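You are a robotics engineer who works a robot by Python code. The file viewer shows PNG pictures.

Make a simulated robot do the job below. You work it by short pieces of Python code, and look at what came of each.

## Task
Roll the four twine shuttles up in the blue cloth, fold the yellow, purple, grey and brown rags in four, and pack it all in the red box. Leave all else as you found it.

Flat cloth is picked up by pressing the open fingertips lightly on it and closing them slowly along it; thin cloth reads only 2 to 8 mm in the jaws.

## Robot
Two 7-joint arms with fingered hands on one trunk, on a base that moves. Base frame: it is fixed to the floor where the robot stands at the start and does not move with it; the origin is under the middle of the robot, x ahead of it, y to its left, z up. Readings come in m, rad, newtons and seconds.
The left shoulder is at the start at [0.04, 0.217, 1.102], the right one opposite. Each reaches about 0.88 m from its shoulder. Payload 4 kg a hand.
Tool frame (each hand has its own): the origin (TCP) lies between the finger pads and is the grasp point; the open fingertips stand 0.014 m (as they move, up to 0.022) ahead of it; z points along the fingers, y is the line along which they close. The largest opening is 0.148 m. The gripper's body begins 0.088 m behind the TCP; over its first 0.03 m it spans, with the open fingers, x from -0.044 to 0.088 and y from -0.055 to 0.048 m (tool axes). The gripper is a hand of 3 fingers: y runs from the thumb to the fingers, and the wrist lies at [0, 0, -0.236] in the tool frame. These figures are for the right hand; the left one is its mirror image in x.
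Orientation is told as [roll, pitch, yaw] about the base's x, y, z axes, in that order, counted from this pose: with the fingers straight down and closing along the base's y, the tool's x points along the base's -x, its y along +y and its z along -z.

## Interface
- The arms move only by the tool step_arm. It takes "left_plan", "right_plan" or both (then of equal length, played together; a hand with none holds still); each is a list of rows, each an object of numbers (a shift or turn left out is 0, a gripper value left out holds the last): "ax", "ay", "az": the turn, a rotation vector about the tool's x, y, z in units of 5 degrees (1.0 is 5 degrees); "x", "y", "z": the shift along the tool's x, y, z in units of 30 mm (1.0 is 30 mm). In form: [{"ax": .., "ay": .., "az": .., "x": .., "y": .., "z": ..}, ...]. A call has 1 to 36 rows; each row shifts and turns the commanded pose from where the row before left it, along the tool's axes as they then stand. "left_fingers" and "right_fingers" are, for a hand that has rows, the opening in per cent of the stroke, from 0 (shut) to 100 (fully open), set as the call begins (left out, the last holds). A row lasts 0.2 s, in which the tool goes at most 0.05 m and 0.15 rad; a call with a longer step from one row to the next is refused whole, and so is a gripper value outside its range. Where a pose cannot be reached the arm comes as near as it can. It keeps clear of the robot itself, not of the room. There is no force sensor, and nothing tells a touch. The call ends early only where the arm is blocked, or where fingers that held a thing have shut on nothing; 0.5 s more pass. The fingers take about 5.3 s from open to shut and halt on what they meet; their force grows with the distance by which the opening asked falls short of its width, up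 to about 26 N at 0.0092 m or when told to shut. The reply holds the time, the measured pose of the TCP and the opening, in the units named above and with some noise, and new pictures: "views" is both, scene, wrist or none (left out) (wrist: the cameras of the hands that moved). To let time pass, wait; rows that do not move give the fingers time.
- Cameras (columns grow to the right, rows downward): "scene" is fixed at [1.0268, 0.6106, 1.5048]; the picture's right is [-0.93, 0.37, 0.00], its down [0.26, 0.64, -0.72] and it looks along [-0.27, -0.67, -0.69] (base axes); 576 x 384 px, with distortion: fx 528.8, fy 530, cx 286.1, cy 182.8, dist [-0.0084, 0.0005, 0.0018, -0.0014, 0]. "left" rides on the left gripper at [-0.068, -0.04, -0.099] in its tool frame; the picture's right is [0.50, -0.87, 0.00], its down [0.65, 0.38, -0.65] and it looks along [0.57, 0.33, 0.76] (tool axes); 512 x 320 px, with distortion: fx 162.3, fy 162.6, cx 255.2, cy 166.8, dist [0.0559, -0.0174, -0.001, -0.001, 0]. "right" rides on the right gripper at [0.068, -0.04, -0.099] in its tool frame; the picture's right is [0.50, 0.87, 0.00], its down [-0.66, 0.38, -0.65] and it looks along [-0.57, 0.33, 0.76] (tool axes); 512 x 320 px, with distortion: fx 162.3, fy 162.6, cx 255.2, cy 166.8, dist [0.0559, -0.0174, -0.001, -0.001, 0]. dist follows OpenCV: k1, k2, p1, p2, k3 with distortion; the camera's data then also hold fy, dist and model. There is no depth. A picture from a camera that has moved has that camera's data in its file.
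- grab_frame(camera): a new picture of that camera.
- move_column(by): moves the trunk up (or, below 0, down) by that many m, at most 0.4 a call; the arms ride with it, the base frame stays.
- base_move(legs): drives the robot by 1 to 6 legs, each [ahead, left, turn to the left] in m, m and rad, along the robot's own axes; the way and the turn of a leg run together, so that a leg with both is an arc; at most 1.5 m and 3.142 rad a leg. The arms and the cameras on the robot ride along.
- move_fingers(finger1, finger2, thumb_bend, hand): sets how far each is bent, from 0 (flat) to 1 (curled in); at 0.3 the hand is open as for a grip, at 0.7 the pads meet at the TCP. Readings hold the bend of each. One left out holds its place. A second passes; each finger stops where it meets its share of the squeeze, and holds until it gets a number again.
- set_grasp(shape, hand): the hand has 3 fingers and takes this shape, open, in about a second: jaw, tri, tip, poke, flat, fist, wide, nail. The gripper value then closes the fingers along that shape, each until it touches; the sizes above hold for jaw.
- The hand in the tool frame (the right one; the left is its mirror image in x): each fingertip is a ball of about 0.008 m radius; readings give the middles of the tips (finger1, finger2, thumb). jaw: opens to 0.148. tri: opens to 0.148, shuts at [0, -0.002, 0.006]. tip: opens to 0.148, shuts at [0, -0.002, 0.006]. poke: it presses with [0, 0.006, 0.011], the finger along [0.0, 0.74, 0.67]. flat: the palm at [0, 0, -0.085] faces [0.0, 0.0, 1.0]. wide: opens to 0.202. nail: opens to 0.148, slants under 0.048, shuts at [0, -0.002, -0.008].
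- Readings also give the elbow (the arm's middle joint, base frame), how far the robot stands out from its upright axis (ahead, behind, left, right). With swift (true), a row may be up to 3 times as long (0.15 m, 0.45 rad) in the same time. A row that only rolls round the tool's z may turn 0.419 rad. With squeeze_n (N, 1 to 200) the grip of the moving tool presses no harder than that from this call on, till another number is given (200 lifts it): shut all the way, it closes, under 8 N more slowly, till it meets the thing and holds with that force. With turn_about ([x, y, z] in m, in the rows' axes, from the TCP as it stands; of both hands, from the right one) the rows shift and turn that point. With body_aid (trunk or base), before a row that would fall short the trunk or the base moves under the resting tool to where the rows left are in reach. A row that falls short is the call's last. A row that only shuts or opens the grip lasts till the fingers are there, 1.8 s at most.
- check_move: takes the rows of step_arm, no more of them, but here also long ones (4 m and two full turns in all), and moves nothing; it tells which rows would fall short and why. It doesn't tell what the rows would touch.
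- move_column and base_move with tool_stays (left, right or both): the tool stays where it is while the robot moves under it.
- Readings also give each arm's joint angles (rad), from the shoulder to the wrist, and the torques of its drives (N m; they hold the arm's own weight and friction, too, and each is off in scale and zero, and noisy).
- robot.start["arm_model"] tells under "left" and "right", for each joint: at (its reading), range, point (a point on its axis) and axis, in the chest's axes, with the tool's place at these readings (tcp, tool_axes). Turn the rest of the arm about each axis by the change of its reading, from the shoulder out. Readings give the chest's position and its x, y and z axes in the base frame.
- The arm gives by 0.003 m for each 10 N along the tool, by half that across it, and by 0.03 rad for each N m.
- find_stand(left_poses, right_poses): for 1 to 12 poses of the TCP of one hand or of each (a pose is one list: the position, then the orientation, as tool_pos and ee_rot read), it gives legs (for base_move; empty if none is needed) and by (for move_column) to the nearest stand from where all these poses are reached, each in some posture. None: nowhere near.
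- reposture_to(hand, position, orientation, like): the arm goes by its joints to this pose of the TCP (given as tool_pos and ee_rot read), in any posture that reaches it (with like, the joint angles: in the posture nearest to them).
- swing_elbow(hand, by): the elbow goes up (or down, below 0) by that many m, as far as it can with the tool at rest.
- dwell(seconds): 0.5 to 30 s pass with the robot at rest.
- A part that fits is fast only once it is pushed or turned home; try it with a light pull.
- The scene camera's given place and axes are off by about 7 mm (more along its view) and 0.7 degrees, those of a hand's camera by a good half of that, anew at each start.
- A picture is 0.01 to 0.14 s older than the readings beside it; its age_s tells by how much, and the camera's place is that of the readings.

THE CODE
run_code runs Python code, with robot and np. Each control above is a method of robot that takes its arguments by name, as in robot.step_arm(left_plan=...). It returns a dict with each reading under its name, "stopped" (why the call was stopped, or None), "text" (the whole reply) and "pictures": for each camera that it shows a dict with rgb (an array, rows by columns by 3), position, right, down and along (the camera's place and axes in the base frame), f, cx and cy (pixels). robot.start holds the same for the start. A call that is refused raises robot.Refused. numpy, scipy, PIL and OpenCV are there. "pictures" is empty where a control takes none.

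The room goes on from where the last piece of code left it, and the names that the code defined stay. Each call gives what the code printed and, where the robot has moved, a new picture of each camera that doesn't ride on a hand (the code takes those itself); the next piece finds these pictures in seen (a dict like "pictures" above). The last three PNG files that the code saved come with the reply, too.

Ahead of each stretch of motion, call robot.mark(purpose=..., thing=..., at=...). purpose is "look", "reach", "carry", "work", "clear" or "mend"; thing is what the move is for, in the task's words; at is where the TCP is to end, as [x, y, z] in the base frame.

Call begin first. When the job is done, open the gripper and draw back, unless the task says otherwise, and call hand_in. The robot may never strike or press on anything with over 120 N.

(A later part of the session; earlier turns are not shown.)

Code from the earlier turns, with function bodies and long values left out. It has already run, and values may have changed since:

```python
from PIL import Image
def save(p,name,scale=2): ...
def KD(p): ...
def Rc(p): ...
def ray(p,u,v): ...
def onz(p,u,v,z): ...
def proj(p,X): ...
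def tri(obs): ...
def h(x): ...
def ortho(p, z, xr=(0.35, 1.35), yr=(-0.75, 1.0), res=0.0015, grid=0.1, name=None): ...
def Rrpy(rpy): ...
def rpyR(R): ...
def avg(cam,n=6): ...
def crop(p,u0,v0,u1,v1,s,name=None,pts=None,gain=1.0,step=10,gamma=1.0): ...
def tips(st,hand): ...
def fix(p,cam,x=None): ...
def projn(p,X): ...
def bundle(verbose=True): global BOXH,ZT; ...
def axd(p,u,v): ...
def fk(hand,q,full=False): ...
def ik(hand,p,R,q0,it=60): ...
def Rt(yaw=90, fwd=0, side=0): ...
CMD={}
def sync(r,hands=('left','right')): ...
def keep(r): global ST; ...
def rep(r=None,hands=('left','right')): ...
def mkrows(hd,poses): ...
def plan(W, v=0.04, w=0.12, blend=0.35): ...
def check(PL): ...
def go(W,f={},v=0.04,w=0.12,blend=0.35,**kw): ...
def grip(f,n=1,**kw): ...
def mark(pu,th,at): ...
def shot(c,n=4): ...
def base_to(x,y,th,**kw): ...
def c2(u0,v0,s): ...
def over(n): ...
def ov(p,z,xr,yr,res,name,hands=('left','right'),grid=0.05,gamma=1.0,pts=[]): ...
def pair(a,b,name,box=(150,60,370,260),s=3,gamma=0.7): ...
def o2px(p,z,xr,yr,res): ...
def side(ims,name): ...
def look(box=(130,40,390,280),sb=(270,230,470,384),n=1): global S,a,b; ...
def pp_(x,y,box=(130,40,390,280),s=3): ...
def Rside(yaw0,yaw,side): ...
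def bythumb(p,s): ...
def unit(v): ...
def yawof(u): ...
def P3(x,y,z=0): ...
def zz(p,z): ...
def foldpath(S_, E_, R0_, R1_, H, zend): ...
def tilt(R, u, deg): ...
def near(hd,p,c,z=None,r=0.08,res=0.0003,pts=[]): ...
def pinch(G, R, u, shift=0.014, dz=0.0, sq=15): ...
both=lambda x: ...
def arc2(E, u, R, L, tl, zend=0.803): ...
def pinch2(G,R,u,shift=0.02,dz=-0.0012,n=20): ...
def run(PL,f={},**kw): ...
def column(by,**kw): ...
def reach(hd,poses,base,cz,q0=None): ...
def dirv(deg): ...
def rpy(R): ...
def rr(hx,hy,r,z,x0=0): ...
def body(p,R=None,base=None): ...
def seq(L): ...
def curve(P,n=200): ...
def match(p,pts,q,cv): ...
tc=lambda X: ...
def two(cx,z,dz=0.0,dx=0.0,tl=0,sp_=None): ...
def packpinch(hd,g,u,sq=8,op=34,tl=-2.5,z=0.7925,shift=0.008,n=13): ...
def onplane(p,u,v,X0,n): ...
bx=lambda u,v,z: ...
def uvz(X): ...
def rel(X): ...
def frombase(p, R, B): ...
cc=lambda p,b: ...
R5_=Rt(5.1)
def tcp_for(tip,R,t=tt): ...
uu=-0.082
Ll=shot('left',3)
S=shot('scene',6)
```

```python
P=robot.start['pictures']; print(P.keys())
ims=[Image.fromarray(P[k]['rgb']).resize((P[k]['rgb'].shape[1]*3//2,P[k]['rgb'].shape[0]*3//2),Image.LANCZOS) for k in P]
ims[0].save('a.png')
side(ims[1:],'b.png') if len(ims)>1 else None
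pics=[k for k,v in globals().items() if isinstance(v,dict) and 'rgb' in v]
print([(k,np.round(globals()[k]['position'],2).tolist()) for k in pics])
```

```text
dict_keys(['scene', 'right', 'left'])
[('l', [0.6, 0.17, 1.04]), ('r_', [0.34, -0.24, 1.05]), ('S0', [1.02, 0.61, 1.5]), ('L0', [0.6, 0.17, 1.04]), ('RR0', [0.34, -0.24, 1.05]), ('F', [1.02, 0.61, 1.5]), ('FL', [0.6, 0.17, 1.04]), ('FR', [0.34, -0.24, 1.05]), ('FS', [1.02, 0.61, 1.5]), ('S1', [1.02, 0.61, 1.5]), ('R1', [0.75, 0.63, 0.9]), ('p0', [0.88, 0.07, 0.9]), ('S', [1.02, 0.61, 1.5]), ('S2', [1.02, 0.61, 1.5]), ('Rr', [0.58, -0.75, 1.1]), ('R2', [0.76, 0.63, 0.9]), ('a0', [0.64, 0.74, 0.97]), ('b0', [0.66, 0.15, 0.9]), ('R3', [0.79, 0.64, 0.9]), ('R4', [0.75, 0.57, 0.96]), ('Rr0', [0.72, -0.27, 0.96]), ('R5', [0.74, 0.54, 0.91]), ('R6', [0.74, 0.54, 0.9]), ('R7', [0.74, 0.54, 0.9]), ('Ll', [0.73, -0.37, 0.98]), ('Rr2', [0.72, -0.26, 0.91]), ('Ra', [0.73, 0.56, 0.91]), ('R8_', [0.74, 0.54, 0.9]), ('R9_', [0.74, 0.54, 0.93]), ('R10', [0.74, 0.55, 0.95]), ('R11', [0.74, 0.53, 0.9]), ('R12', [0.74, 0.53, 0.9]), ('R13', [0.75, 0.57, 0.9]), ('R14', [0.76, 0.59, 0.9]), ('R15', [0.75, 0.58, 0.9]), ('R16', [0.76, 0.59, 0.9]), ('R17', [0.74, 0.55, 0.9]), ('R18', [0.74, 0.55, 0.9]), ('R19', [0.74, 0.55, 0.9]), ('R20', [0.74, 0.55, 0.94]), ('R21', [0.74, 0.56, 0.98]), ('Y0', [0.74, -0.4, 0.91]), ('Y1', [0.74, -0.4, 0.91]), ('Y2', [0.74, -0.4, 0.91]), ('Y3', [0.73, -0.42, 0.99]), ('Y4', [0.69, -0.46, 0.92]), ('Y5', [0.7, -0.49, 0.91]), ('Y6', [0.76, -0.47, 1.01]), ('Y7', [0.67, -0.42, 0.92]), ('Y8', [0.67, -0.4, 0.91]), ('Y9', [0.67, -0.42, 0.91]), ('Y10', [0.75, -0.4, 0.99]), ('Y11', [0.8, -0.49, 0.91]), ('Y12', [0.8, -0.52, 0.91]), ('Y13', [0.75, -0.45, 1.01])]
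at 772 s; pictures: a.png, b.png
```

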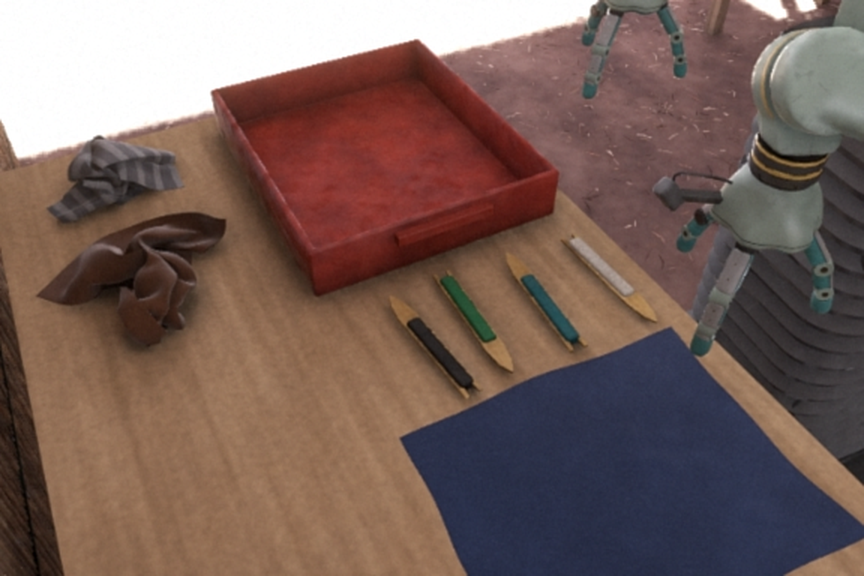

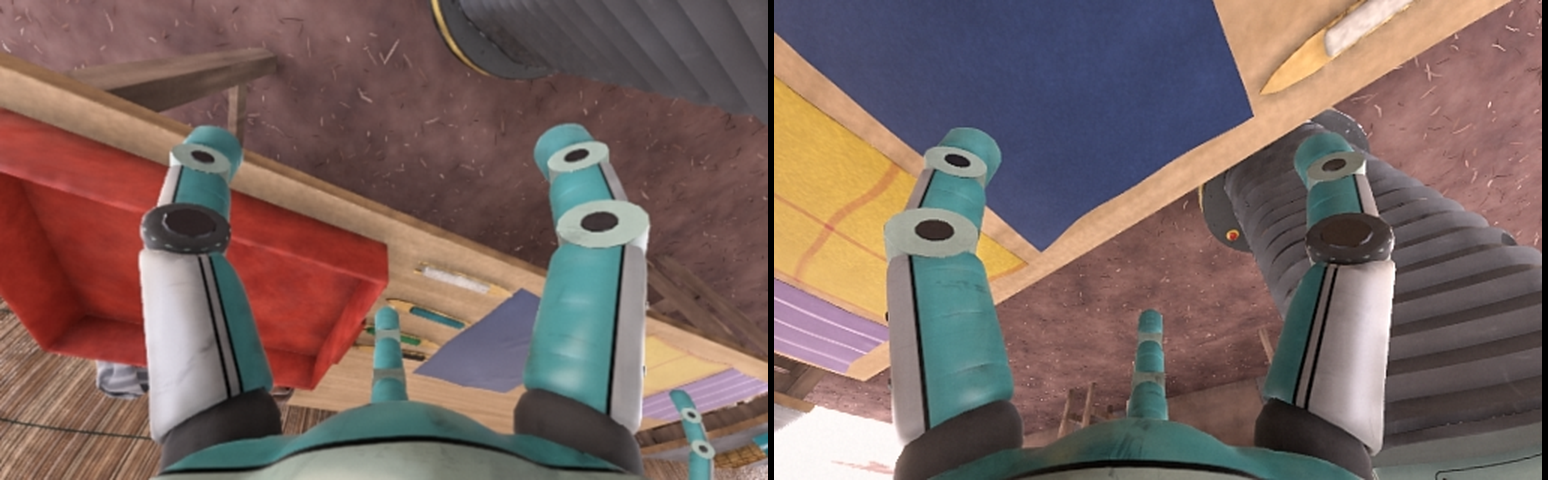

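```python
B4=(0.222,-0.14,0.089); RL=Rt(181)
pre=np.array([0.745,0.37,0.92])
pl=frombase(pre,RL,B4); print(pl[0])
cL=CMD['left'][0].copy()
mark('reach','blue roll',[0.745,0.37,0.799])
PL=plan({'left':[(cL+np.array([0.02,0.05,0.055]),Rt(25)),(zz(0.5*(cL+pl[0]),0.95),Rt(100)),pl]},v=0.04,w=0.145); check(PL)
run(PL,{'left':92})
base_to(*B4); rep()
Ll=shot('left',4); save(Ll,'l.png',2)
ov(Ll,0.80,(0.58,0.94),(0.26,0.48),0.0004,'b.png',hands=['left'],gamma=0.7);
```

```text
[0.7659 0.1686 0.92  ]
22 rows: every row is in reach
left fingertips at the last pose, as now bent (base frame): [[0.745, 0.156, 0.916], [0.787, 0.157, 0.915], [0.765, 0.192, 0.915]]
t 780.3 stopped: None base [0.2183, -0.1388, 0.096] chest [0.2257, -0.1379, 1.1844]
left [0.744  0.3698 0.92  ] [   0.2   -0.1 -179. ] w 0.1348 err mm [0. 0. 0.] deg [0. 0. 0.]
   tips [[-0.0662, 0.038, 0.0065], [0.0662, 0.038, 0.0044], [0.0002, -0.0764, 0.0055]] bend [0.33, 0.33, 0.34]
   q [1.538, 0.913, -1.602, 1.127, -2.138, 1.824, 1.136] tq [13.18, 0.49, 6.81, -0.29, 0.06, 0.0, 0.12] elbow [0.461, 0.372, 1.176]
right [ 0.6102 -0.497   1.0004] [0.  0.  4.3] w 0.0605 err mm [0. 0. 0.] deg [0. 0. 0.]
   tips [[0.0327, 0.0196, 0.0056], [-0.0315, 0.0199, 0.0063], [0.0002, -0.0379, 0.0051]] bend [0.54, 0.54, 0.53]
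   q [1.646, 1.386, -1.464, 2.178, -2.18, 2.11, 1.667] tq [9.52, -0.33, 6.65, 0.41, 0.04, 0.12, -0.06] elbow [0.41, -0.695, 1.196]
at 780 s; pictures: scene, l.png, b.png
```

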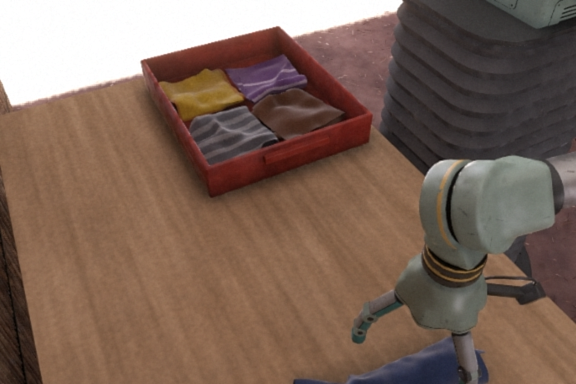

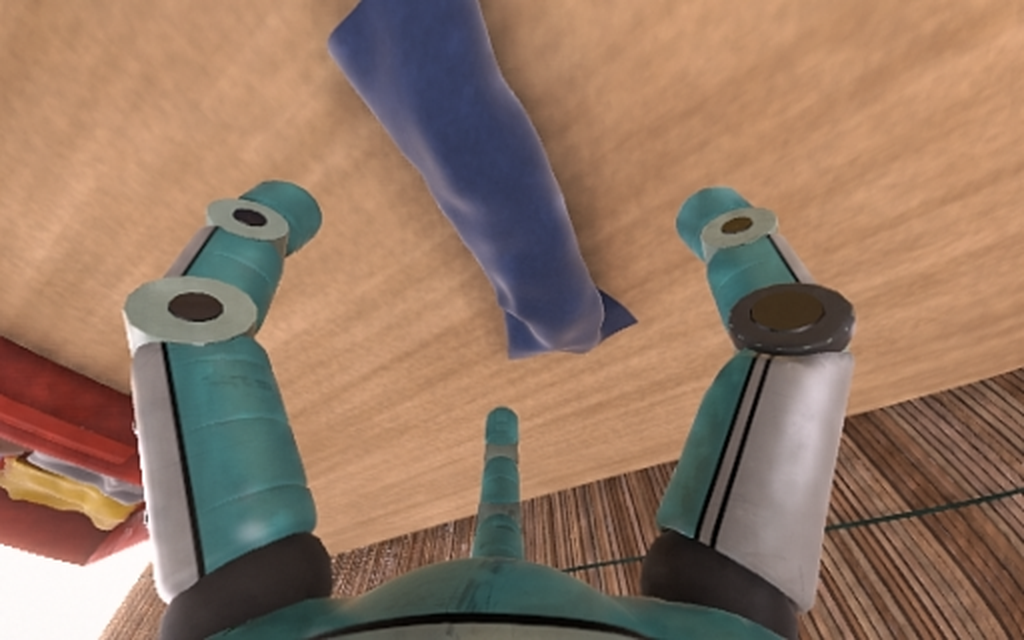

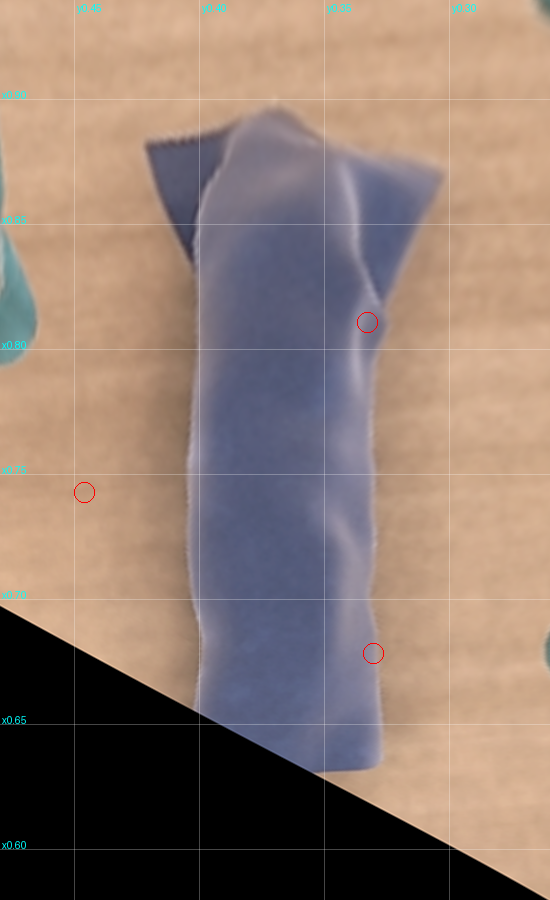

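```python
Ll=shot('left',10); crop(Ll,235,120,335,195,11,'a.png',gamma=0.6)
for k in ['a0','b0']:
    save(globals()[k],k+'.png',2)
```

```text
at 780 s; pictures: a.png, a0.png, b0.png
```

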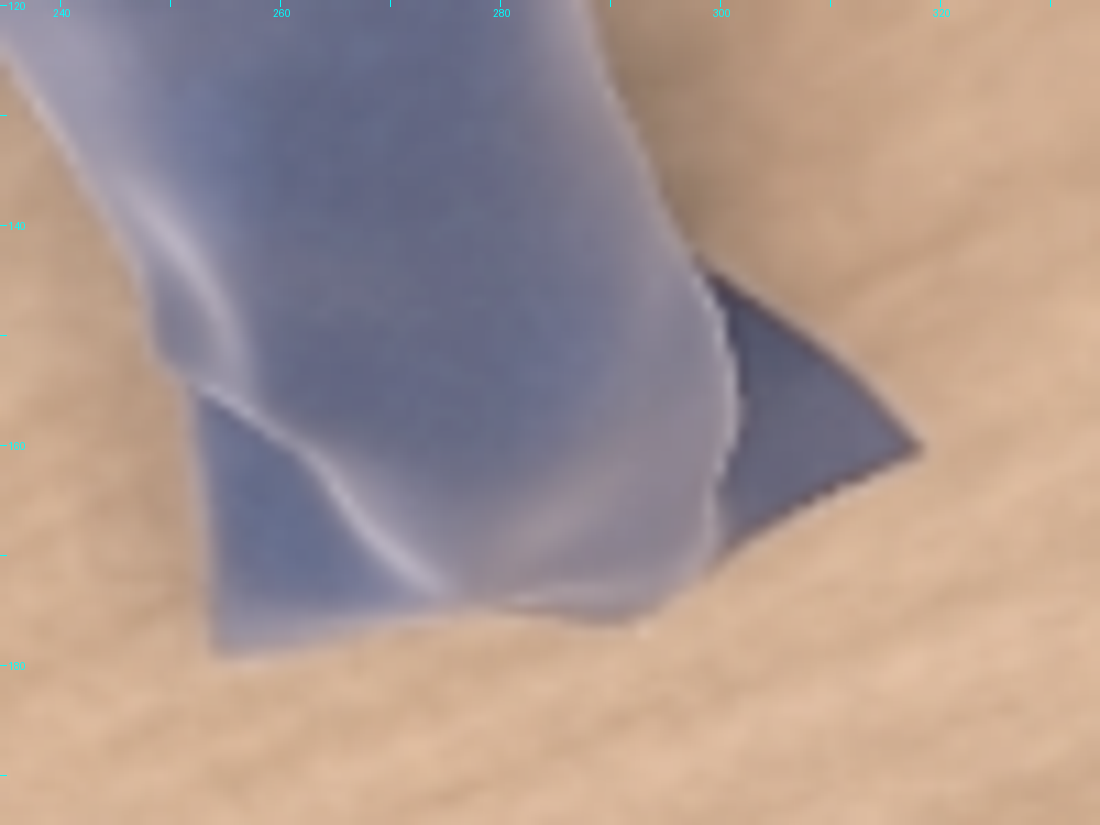

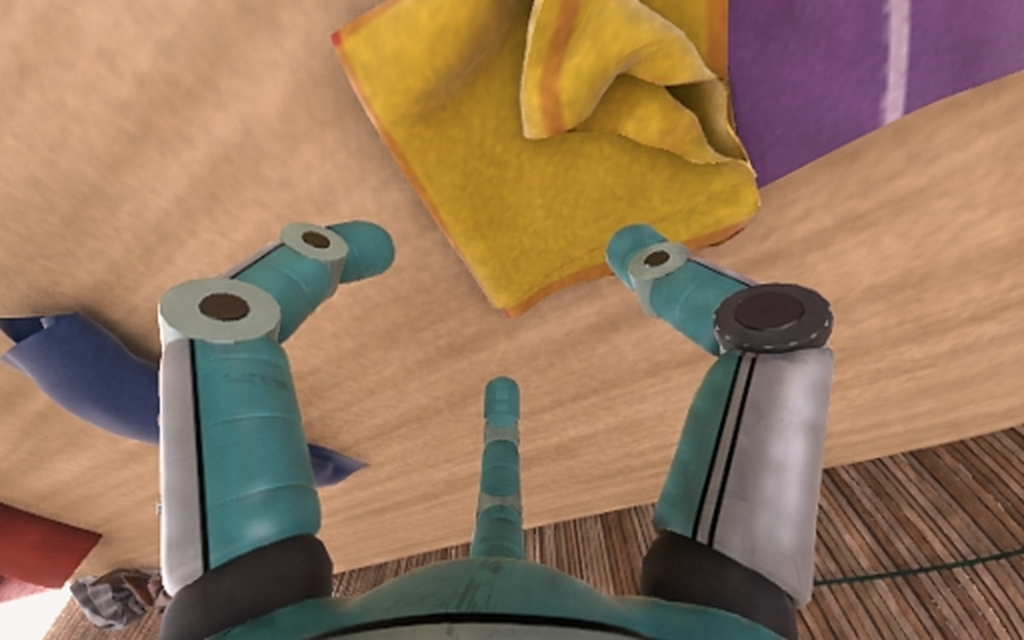

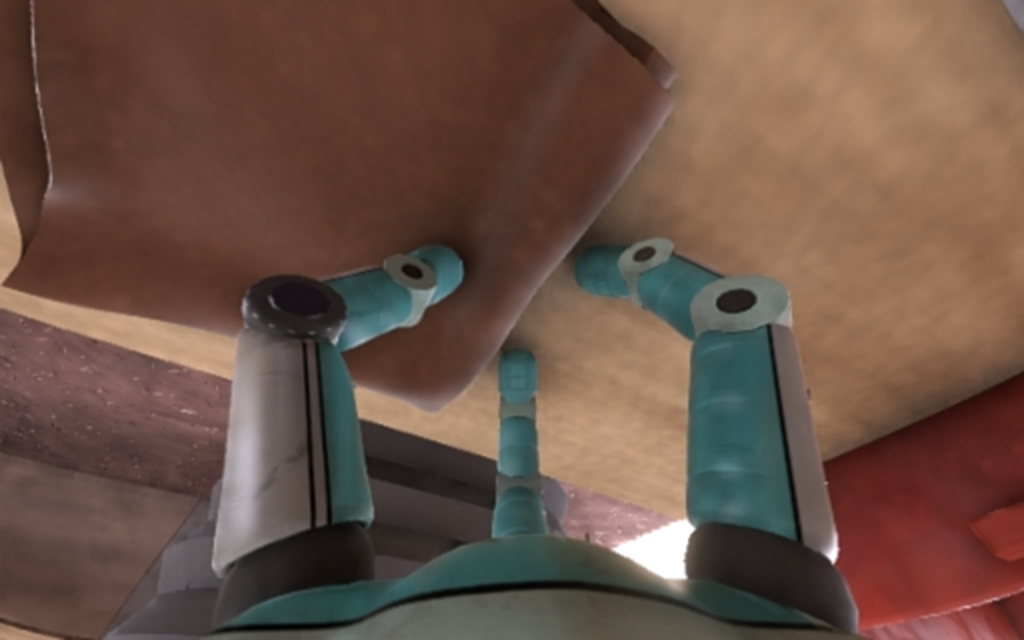

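```python
RL=Rt(180.5); gr=np.array([0.745,0.3555,0])
mark('reach','blue roll',zz(gr,0.799))
go({'left':[(zz(gr,0.85),RL),(zz(gr,0.815),RL),(zz(gr,0.799),RL)]},v=[0.025,0.015,0.008]); rep(hands=['left'])
La=shot('left',2)
run(plan({'left':[(zz(gr+[0,0.002,0],0.799),RL)]},v=0.002/14),{'left':45},squeeze_n=8); rep(hands=['left'])
Lb=shot('left',3); save(La,'a.png',2); save(Lb,'b.png',2)
```

```text
t 782.5 stopped: None base [0.2183, -0.139, 0.096] chest [0.226, -0.1397, 1.1844]
left [0.7455 0.3543 0.7997] [   0.    -0.3 -179.5] w 0.1348 err mm [ 0.5 -1.2  0.7] deg [-0.   0.3 -0. ]
   tips [[-0.0662, 0.038, 0.0065], [0.0662, 0.038, 0.0044], [0.0002, -0.0764, 0.0055]] bend [0.33, 0.33, 0.34]
   q [1.283, 0.836, -1.538, 1.031, -2.107, 1.571, 1.223] tq [13.0, 2.51, 6.12, -0.12, -0.01, -0.1, 0.02] elbow [0.473, 0.353, 1.11]
t 787.2 stopped: None base [0.2183, -0.139, 0.096] chest [0.2258, -0.1399, 1.1844]
left [0.7453 0.3552 0.8002] [   0.1   -0.3 -179.5] w 0.0623 err mm [ 0.3 -2.3  1.2] deg [-0.1  0.3 -0. ]
   tips [[-0.0277, 0.0178, 0.005], [0.0283, 0.0196, 0.0063], [0.0002, -0.0435, 0.007]] bend [0.56, 0.56, 0.51]
   q [1.283, 0.838, -1.538, 1.028, -2.107, 1.571, 1.22] tq [13.35, 2.63, 5.51, -0.34, -0.1, -0.09, 0.14] elbow [0.473, 0.353, 1.111]
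at 787 s; pictures: scene, a.png, b.png
```

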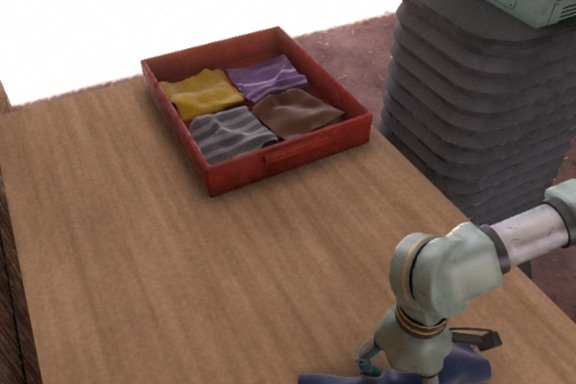

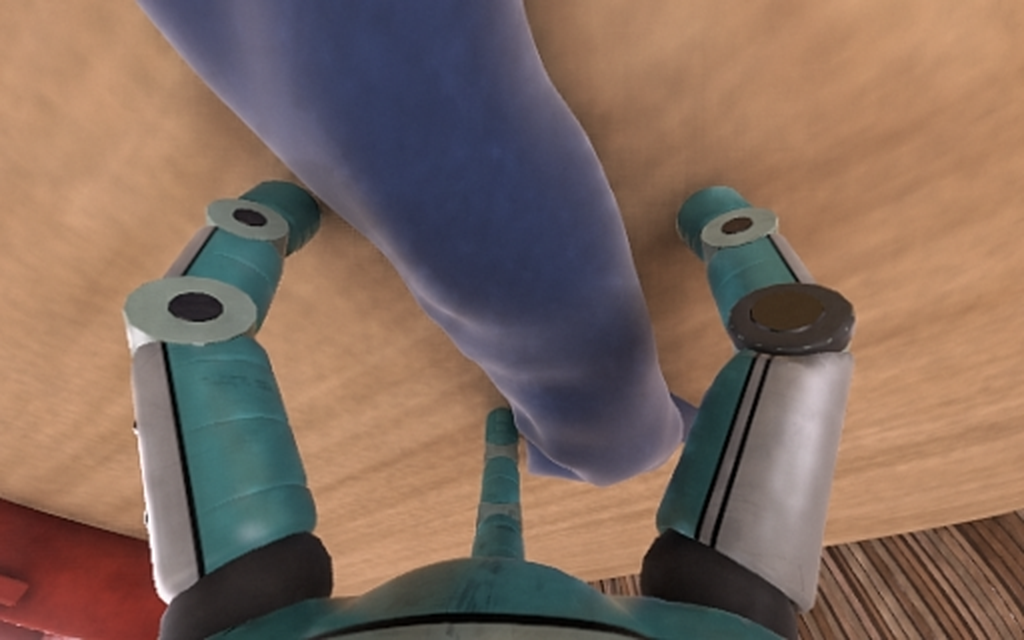

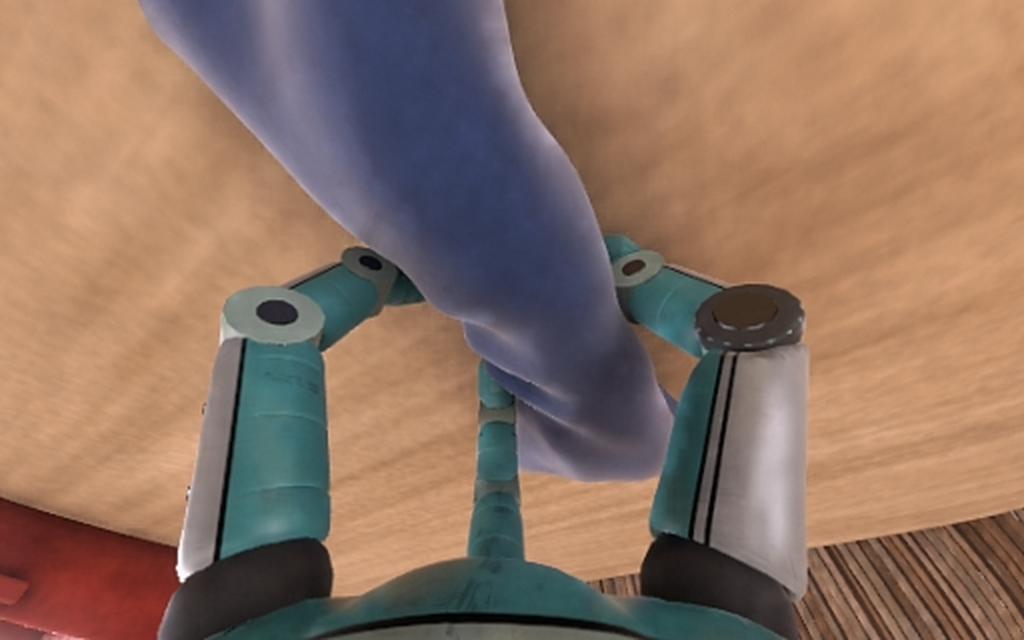

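```python
mark('carry','blue roll',bx(0,-0.01,0.83))
c=CMD['left'][0].copy()
go({'left':[(zz(c,0.81),RL),(zz(c,0.842),RL)]},v=[0.005,0.008]); rep(hands=['left'])
Lb=shot('left',3); save(Lb,'b.png',2)
S=shot('scene',4); crop(S,270,290,530,384,4,'a.png',gamma=0.6)
Rr=shot('right',4); save(Rr,'r.png',2)
```

```text
t 789.3 stopped: None base [0.2183, -0.139, 0.096] chest [0.2259, -0.1396, 1.1844]
left [0.7445 0.3556 0.8424] [   0.    -0.3 -179.5] w 0.0661 err mm [-0.5 -1.9  0.4] deg [-0.   0.3 -0. ]
   tips [[-0.0354, 0.0195, 0.0064], [0.0362, 0.0215, 0.006], [0.0005, -0.0425, 0.0062]] bend [0.52, 0.52, 0.52]
   q [1.368, 0.876, -1.557, 1.103, -2.122, 1.66, 1.216] tq [13.14, 2.34, 6.91, 0.32, 0.04, -0.04, 0.07] elbow [0.467, 0.363, 1.134]
at 790 s; pictures: scene, b.png, a.png, r.png
```

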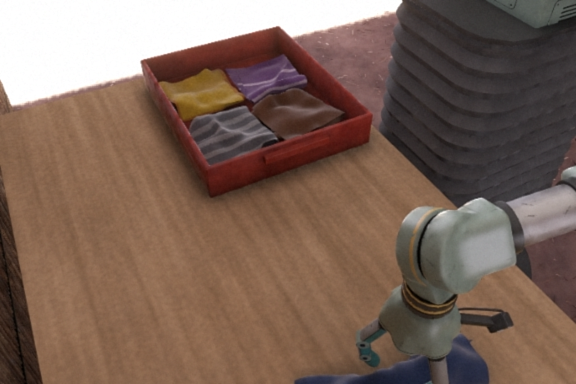

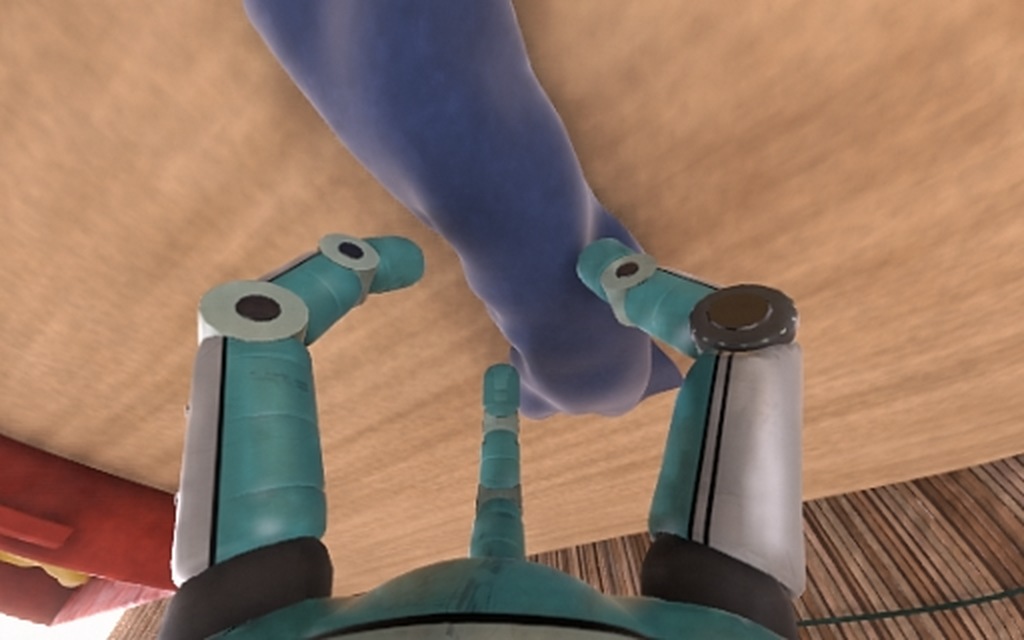

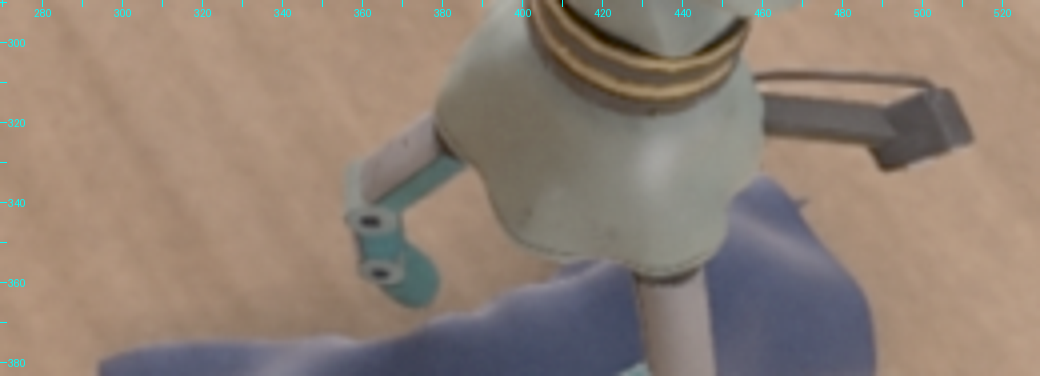

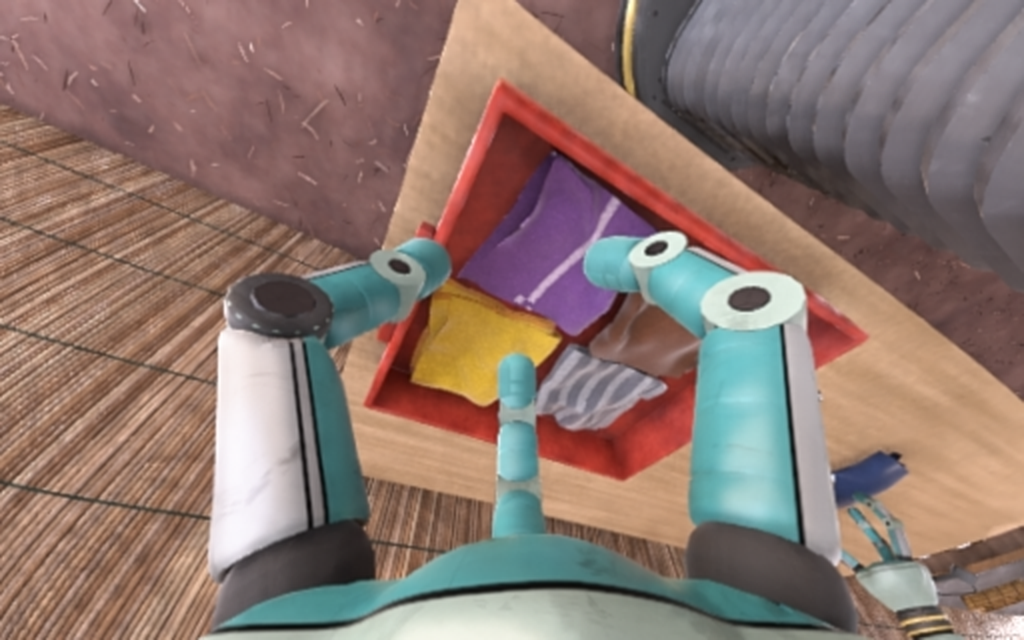

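```python
ov(Lb,0.80,(0.58,0.94),(0.26,0.48),0.0004,'b.png',hands=['left'],gamma=0.7)
crop(Lb,100,0,380,230,4,'a.png',gamma=0.6)
crop(Rr,405,210,470,265,14,'c.png',gamma=0.7);
```

```text
at 790 s; pictures: b.png, a.png, c.png
```

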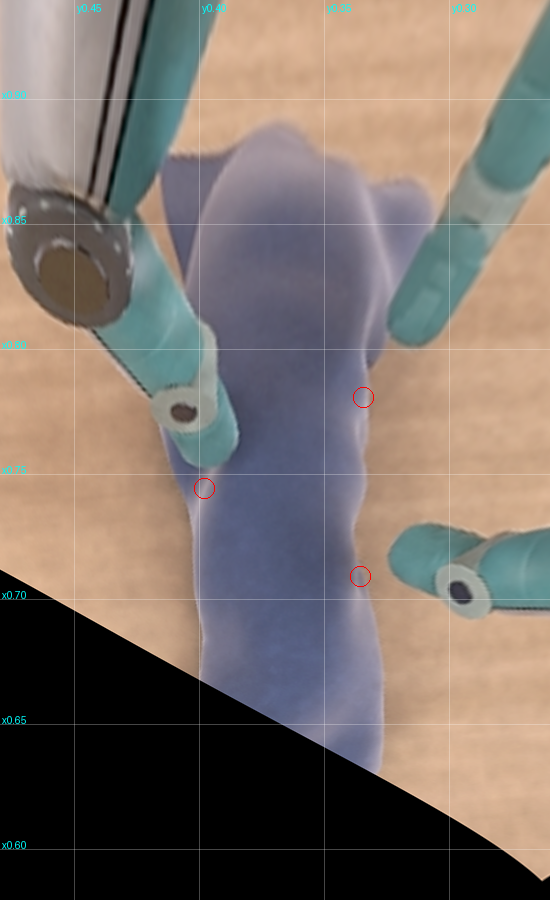

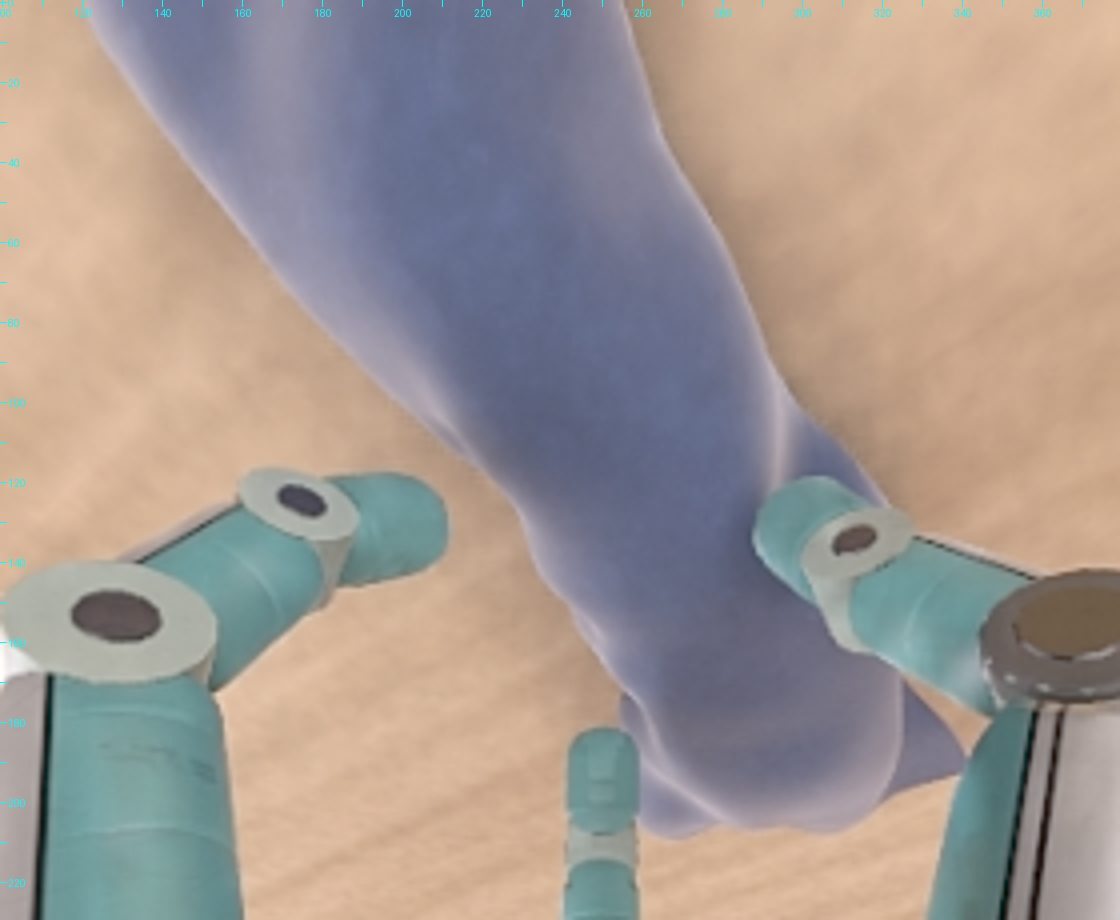

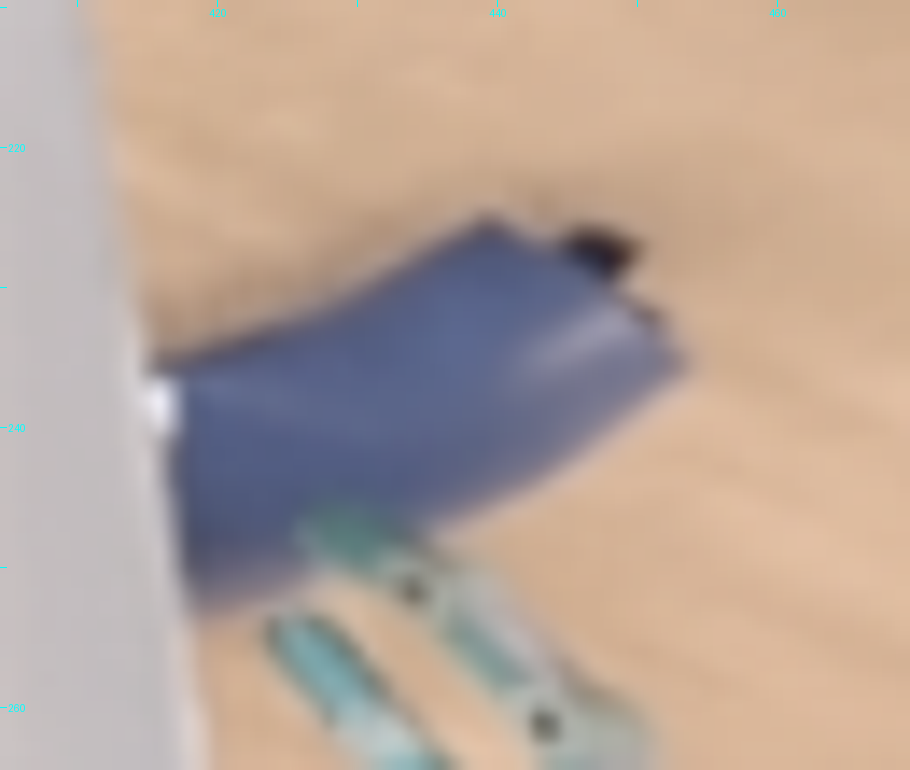

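```python
gr=np.array([0.742,0.3590,0])
mark('mend','blue roll',zz(gr,0.798))
go({'left':[(zz(gr,0.846),RL)]},{'left':88},v=0.0006); rep(hands=['left'])
go({'left':[(zz(gr,0.815),RL),(zz(gr,0.798),RL)]},v=[0.012,0.008]); rep(hands=['left'])
run(plan({'left':[(zz(gr+[0,0.003,0],0.798),RL)]},v=0.003/18),{'left':22},squeeze_n=8); rep(hands=['left'])
Lb=shot('left',3); crop(Lb,100,0,400,260,3,'b.png',gamma=0.6)
S=shot('scene',4); crop(S,270,290,530,384,4,'a.png',gamma=0.6);
```

```text
t 793.0 stopped: None base [0.2183, -0.139, 0.096] chest [0.2258, -0.1396, 1.1844]
left [0.7425 0.3575 0.8464] [   0.    -0.3 -179.5] w 0.1298 err mm [ 0.5 -1.5  0.4] deg [-0.   0.3 -0. ]
   tips [[-0.0628, 0.0366, 0.0059], [0.0634, 0.0359, 0.0055], [0.0002, -0.0723, 0.0055]] bend [0.35, 0.35, 0.35]
   q [1.375, 0.885, -1.559, 1.114, -2.124, 1.667, 1.215] tq [13.68, 1.83, 6.07, -0.33, 0.08, 0.01, 0.04] elbow [0.465, 0.365, 1.136]
t 794.6 stopped: None base [0.2183, -0.139, 0.096] chest [0.226, -0.1397, 1.1844]
left [0.7423 0.3578 0.7983] [   0.    -0.3 -179.5] w 0.1298 err mm [ 0.3 -1.2  0.3] deg [-0.   0.3 -0. ]
   tips [[-0.0628, 0.0366, 0.0059], [0.0634, 0.0359, 0.0055], [0.0002, -0.0723, 0.0055]] bend [0.35, 0.35, 0.35]
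   q [1.278, 0.846, -1.536, 1.037, -2.107, 1.566, 1.222] tq [13.0, 2.88, 6.35, -0.92, 0.05, -0.06, 0.01] elbow [0.47, 0.356, 1.11]
t 800.3 stopped: None base [0.2183, -0.139, 0.096] chest [0.2259, -0.1397, 1.1844]
left [0.7426 0.3606 0.7981] [   0.    -0.3 -179.5] w 0.0563 err mm [ 0.6 -1.4  0.1] deg [-0.   0.3 -0. ]
   tips [[-0.0198, 0.0158, 0.0046], [0.021, 0.0158, 0.0048], [-0.0004, -0.0454, 0.0056]] bend [0.61, 0.61, 0.5]
   q [1.278, 0.845, -1.536, 1.025, -2.103, 1.566, 1.21] tq [13.17, 2.99, 6.19, -0.21, -0.11, -0.05, 0.11] elbow [0.47, 0.355, 1.11]
at 802 s; pictures: scene, b.png, a.png
```

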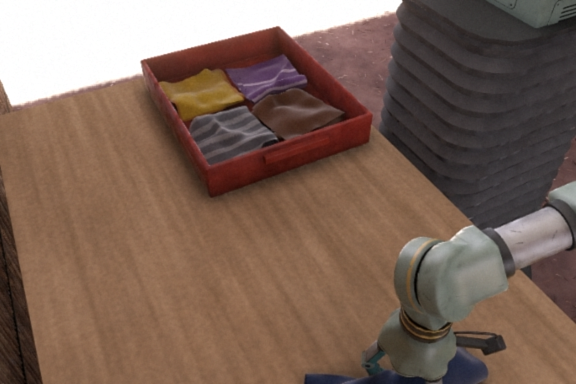

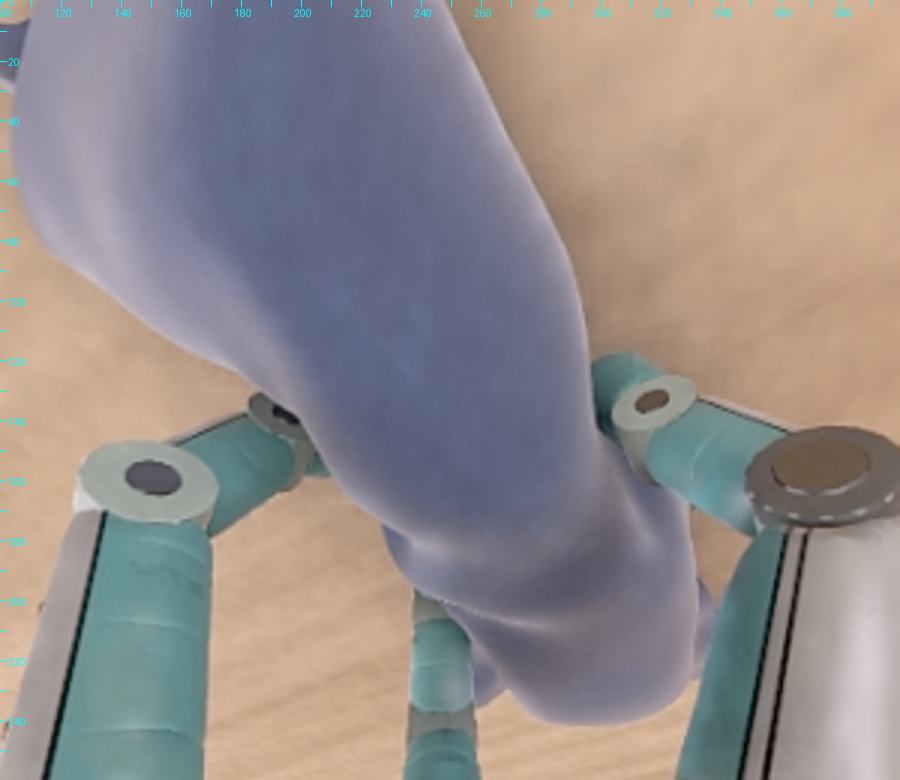

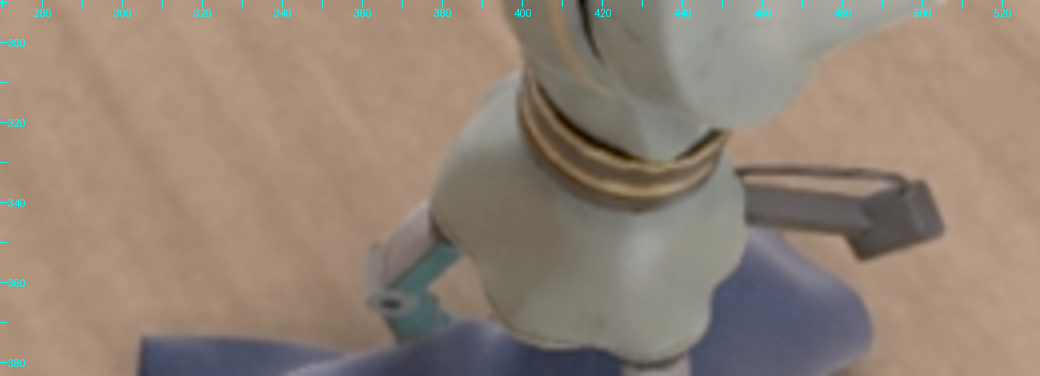

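```python
keep(robot.dwell(seconds=0.6)); rep(hands=['left'])
Lb=shot('left',3); crop(Lb,60,0,400,260,3,'b.png',gamma=0.6)
Rr=shot('right',6); crop(Rr,405,205,475,265,14,'c.png',gamma=0.7);
```

```text
t 802.3 stopped: None base [0.2183, -0.139, 0.096] chest [0.2259, -0.1397, 1.1844]
left [0.7426 0.3606 0.798 ] [   0.    -0.3 -179.5] w 0.0563 err mm [ 0.6 -1.4  0. ] deg [-0.   0.3 -0. ]
   tips [[-0.0198, 0.0158, 0.0046], [0.021, 0.0158, 0.0048], [-0.0004, -0.0454, 0.0056]] bend [0.61, 0.61, 0.5]
   q [1.278, 0.845, -1.536, 1.025, -2.103, 1.566, 1.21] tq [13.02, 3.3, 6.27, 0.2, -0.05, -0.06, 0.15] elbow [0.47, 0.355, 1.11]
at 805 s; pictures: scene, b.png, c.png
```

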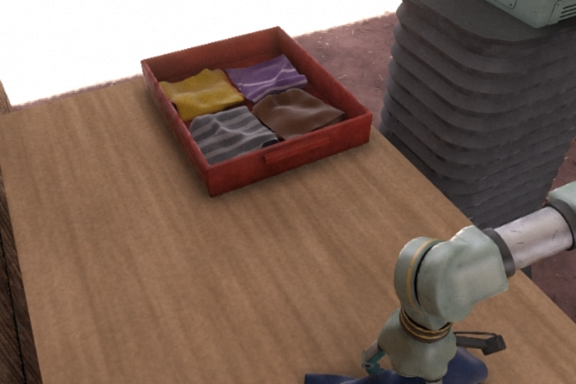

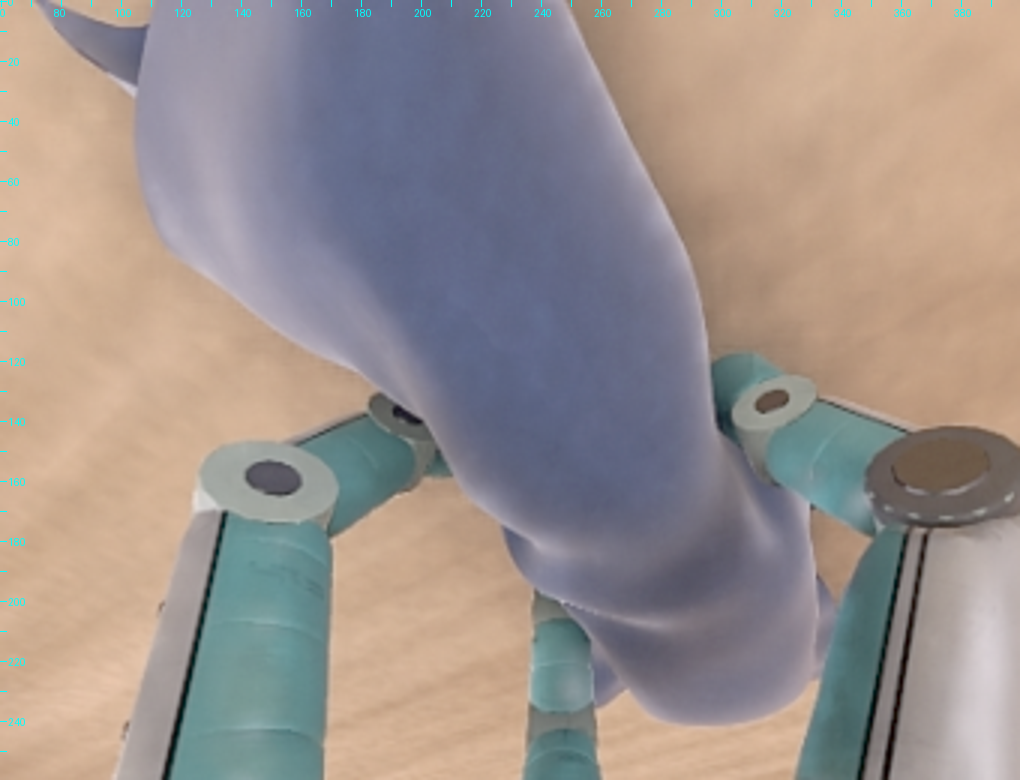

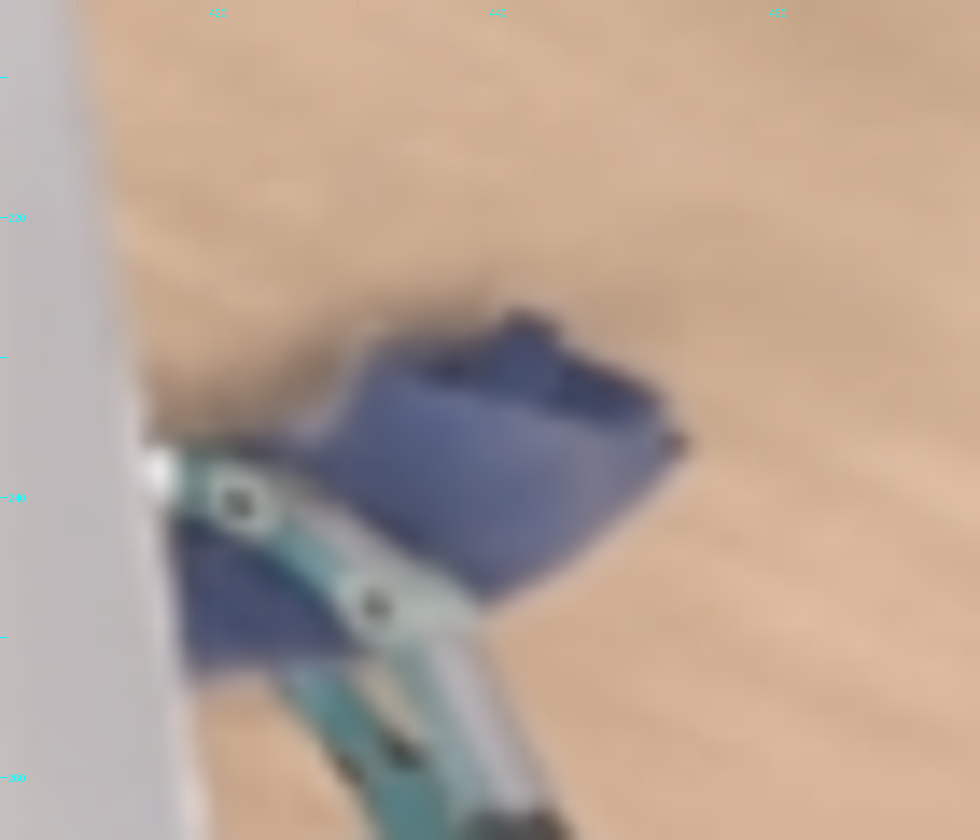

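```python
mark('carry','blue roll',bx(0,-0.01,0.83))
c=CMD['left'][0].copy()
go({'left':[(zz(c,0.81),RL),(zz(c,0.842),RL)]},v=[0.005,0.008]); rep(hands=['left'])
Lb=shot('left',3); crop(Lb,60,0,400,260,3,'b.png',gamma=0.6)
S=shot('scene',4); crop(S,270,290,530,384,4,'a.png',gamma=0.6)
Rr=shot('right',6); crop(Rr,405,205,475,275,12,'c.png',gamma=0.7);
```

```text
t 807.7 stopped: None base [0.2183, -0.139, 0.096] chest [0.2261, -0.1396, 1.1844]
left [0.7429 0.3612 0.8422] [   0.    -0.3 -179.5] w 0.0563 err mm [ 0.9 -0.8  0.2] deg [-0.   0.3 -0. ]
   tips [[-0.0205, 0.0161, 0.0037], [0.021, 0.0158, 0.0048], [-0.0004, -0.0454, 0.0056]] bend [0.61, 0.61, 0.5]
   q [1.367, 0.881, -1.555, 1.094, -2.121, 1.658, 1.201] tq [13.73, 2.63, 6.39, -0.68, -0.09, 0.02, 0.03] elbow [0.465, 0.364, 1.134]
at 812 s; pictures: scene, b.png, a.png, c.png
```

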